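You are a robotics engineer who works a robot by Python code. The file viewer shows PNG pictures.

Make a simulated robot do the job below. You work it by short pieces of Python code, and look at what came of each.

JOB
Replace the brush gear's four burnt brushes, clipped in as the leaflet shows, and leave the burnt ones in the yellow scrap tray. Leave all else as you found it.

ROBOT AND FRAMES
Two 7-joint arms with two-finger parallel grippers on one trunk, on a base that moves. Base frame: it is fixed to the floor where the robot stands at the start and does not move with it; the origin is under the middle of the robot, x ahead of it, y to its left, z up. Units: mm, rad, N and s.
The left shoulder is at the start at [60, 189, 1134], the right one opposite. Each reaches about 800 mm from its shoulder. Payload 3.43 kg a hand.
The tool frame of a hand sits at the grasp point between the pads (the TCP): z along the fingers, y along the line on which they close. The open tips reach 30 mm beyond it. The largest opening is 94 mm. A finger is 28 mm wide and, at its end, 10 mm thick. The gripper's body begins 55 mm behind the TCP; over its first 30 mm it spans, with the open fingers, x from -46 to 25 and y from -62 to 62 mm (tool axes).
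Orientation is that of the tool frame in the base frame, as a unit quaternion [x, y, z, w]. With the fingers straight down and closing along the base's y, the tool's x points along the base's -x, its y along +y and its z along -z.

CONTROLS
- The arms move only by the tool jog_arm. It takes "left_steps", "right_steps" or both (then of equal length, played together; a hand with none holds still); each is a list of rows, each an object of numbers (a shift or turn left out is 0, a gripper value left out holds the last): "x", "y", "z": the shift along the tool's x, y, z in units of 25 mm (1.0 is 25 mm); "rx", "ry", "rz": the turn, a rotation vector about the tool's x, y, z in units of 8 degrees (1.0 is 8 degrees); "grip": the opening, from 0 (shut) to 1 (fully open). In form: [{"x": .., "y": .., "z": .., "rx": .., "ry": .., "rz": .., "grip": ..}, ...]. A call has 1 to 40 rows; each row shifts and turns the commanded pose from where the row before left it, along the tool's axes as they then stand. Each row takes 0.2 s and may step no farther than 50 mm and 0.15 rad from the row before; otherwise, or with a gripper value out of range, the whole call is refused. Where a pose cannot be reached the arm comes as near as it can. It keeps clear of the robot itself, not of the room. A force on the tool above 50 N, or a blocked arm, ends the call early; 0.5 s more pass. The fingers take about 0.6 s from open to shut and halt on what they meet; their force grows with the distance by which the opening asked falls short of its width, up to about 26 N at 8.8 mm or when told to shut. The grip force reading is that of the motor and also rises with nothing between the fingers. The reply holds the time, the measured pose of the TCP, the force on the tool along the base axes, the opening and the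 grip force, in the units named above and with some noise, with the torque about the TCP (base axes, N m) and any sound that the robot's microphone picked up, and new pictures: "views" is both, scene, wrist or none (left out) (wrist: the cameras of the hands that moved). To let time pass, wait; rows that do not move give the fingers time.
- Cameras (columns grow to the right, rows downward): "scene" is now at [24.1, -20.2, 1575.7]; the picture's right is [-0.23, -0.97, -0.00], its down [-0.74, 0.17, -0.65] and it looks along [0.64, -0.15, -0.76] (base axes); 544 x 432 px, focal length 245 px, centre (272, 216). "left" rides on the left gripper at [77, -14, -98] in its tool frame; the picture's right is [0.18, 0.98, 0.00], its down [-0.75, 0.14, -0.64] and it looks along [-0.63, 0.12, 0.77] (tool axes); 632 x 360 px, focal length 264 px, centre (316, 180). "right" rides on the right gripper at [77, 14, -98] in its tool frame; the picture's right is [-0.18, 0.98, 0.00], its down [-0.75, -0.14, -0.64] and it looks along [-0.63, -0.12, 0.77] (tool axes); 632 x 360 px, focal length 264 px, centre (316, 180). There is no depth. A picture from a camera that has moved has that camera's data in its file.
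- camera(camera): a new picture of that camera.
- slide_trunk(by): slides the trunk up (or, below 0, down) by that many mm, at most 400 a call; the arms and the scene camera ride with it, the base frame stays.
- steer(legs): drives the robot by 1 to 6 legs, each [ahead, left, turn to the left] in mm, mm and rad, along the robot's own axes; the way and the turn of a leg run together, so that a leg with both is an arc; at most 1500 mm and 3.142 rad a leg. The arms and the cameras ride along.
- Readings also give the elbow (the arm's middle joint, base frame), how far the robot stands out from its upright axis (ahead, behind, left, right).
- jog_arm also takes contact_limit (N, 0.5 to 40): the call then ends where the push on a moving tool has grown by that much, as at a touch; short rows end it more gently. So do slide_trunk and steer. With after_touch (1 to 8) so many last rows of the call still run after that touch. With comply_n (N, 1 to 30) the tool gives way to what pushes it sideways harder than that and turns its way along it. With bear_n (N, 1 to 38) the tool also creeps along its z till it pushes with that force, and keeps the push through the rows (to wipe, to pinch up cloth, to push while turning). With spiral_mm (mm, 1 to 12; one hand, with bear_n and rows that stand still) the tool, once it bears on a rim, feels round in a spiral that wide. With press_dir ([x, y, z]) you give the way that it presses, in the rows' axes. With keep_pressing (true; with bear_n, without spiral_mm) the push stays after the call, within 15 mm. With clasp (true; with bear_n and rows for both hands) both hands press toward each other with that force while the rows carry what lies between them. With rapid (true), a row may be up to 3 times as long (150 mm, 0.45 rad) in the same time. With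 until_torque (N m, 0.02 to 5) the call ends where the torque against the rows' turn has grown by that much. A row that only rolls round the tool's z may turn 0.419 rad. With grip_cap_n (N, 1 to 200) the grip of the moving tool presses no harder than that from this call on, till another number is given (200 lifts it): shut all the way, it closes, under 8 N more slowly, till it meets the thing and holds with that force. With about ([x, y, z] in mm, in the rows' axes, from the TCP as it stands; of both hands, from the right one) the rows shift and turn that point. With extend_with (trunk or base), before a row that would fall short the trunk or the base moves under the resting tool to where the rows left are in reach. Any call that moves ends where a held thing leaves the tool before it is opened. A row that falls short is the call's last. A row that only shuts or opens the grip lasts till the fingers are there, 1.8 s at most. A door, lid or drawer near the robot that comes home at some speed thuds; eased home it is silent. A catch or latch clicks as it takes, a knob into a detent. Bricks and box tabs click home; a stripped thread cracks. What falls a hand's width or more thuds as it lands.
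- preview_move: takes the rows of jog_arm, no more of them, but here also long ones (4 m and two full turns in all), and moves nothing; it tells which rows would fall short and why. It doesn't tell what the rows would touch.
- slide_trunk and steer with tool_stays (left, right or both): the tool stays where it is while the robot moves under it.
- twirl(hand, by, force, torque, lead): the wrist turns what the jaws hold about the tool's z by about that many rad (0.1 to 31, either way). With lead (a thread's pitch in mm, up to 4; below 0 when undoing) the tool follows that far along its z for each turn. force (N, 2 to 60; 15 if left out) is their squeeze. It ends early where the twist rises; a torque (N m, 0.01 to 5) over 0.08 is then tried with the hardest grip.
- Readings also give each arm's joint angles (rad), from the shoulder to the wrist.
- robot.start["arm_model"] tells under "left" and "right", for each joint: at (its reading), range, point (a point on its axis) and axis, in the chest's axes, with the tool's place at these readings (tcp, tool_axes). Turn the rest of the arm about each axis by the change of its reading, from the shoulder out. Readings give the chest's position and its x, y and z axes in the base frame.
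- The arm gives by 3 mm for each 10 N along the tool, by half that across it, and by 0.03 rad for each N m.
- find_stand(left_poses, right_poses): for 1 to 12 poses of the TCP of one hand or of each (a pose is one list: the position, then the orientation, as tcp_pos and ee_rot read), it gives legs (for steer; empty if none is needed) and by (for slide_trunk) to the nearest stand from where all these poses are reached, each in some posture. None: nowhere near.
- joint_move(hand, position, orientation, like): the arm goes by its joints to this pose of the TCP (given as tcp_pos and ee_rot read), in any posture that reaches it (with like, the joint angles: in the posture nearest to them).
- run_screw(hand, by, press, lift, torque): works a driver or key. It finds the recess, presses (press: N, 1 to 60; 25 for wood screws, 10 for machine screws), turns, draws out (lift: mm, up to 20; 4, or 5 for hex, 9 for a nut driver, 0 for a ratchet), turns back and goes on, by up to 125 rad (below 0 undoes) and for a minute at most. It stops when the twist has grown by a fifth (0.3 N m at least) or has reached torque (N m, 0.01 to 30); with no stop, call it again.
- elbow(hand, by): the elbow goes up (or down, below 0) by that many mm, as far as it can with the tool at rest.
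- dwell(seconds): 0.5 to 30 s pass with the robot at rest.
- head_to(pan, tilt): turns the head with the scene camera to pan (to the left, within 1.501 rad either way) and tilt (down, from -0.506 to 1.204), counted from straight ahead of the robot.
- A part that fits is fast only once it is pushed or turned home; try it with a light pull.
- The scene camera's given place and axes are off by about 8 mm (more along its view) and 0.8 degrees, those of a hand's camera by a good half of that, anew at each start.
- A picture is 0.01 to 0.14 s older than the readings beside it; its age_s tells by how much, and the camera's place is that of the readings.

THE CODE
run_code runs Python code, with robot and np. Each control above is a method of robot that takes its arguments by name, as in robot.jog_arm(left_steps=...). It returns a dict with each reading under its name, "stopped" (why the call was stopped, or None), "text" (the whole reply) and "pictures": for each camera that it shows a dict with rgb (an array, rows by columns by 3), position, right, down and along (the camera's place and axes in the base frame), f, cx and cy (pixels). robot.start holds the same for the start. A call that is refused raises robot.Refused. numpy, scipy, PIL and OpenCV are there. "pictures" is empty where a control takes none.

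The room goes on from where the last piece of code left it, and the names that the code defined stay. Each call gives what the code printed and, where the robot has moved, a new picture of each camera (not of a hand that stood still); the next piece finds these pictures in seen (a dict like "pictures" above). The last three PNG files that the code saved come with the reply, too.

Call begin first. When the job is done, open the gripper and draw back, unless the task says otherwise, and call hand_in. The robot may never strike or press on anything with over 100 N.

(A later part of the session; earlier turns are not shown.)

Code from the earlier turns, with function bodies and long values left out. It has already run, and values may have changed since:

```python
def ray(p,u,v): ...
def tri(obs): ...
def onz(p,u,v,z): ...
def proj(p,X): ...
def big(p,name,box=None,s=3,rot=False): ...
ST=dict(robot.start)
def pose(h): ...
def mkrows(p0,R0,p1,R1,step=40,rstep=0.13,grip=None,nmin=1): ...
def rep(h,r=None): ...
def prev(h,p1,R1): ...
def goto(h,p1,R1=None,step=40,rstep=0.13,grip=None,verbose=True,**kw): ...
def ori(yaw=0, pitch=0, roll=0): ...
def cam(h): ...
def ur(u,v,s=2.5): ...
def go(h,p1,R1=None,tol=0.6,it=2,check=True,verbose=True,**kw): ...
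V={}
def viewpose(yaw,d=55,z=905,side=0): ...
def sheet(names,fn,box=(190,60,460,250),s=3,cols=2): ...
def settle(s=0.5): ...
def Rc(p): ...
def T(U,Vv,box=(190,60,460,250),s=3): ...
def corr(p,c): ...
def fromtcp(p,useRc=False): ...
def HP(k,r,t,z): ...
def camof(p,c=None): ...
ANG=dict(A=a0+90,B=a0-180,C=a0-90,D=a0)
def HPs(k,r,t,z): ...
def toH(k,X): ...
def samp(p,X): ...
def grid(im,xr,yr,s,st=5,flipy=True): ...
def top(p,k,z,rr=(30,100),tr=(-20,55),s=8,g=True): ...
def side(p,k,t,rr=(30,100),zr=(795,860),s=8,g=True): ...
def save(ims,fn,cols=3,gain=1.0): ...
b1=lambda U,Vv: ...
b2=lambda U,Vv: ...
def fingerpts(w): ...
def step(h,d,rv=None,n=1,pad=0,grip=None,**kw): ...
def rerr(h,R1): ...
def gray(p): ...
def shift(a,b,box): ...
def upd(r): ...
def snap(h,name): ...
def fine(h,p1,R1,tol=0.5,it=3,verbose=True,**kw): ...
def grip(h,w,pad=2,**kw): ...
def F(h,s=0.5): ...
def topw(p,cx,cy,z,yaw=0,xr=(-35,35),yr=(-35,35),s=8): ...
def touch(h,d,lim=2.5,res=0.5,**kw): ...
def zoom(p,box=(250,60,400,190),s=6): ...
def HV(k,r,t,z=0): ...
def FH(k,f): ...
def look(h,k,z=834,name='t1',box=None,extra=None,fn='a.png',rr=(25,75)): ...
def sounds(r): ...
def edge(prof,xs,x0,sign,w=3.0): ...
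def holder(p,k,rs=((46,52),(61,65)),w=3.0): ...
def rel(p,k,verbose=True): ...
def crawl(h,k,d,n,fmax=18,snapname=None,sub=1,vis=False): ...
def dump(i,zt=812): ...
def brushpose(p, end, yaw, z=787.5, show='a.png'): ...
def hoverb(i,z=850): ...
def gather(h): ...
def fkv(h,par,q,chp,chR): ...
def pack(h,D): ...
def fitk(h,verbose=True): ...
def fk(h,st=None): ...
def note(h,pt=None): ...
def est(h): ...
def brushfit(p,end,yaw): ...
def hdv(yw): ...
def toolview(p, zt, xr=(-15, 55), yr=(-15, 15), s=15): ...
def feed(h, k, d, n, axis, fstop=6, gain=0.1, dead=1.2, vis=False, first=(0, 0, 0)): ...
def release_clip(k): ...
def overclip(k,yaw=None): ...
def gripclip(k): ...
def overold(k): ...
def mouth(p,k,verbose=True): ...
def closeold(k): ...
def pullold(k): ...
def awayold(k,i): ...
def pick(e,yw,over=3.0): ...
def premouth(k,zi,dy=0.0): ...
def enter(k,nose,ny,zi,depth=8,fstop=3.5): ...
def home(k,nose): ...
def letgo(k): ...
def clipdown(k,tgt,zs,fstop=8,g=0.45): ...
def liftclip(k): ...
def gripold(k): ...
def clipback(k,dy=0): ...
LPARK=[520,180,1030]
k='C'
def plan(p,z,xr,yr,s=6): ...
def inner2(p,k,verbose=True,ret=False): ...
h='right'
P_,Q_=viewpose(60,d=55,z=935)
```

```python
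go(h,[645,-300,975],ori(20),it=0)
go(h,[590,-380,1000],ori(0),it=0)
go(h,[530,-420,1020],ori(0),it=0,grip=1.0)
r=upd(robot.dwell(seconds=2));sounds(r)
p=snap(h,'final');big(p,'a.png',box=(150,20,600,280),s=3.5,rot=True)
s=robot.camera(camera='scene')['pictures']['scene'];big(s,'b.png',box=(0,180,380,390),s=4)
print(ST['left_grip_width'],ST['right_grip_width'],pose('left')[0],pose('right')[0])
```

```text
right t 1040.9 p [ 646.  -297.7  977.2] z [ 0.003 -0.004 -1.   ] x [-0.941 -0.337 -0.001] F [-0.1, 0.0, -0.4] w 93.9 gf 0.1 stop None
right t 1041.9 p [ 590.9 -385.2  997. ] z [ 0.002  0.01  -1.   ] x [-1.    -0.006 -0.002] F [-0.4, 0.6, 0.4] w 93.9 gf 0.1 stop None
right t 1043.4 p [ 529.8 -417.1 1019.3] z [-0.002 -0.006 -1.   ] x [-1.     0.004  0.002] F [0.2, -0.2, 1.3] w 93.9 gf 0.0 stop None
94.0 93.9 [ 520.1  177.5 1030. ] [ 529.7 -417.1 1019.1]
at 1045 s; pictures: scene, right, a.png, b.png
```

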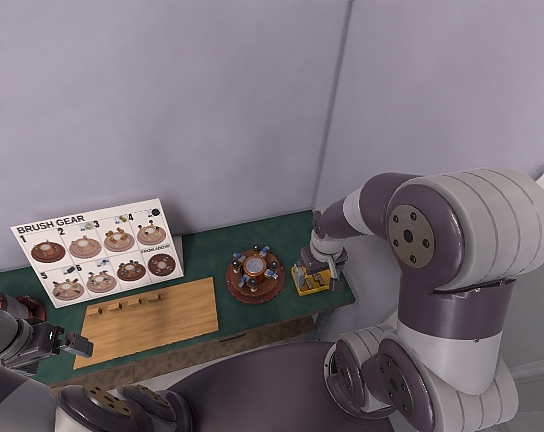

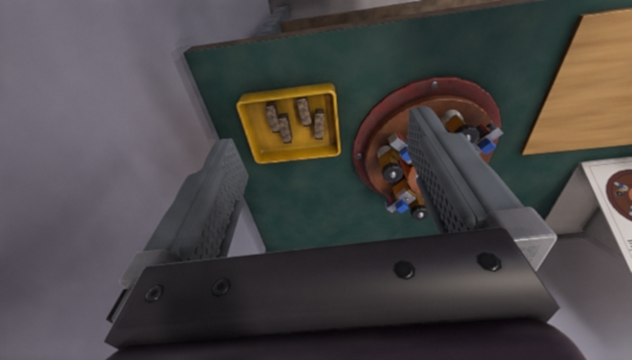

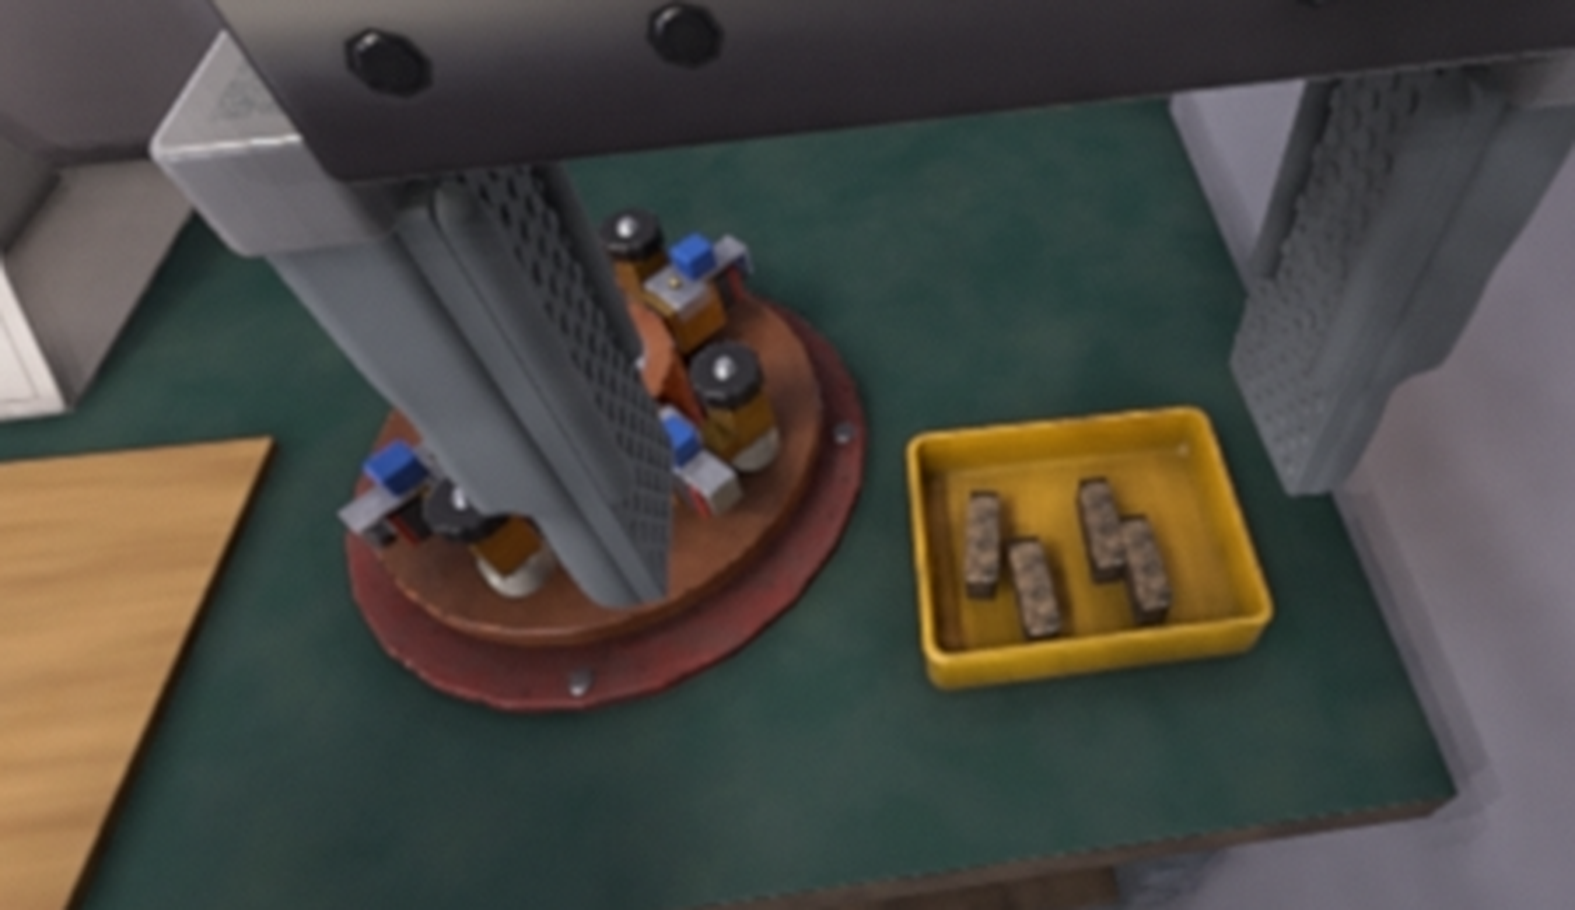

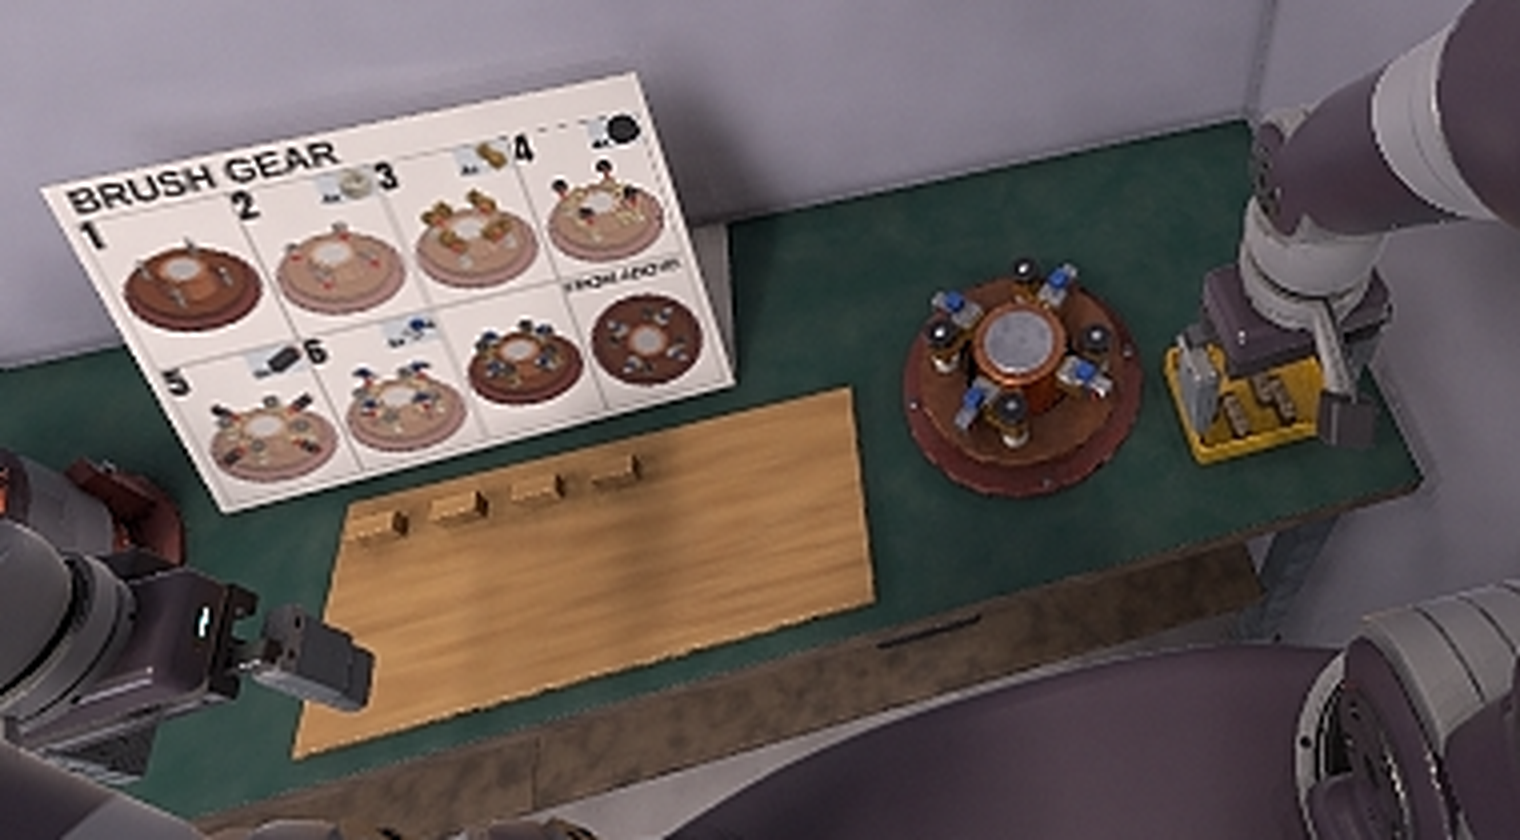

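Request:
hand_in()

```text
Handed in.
```

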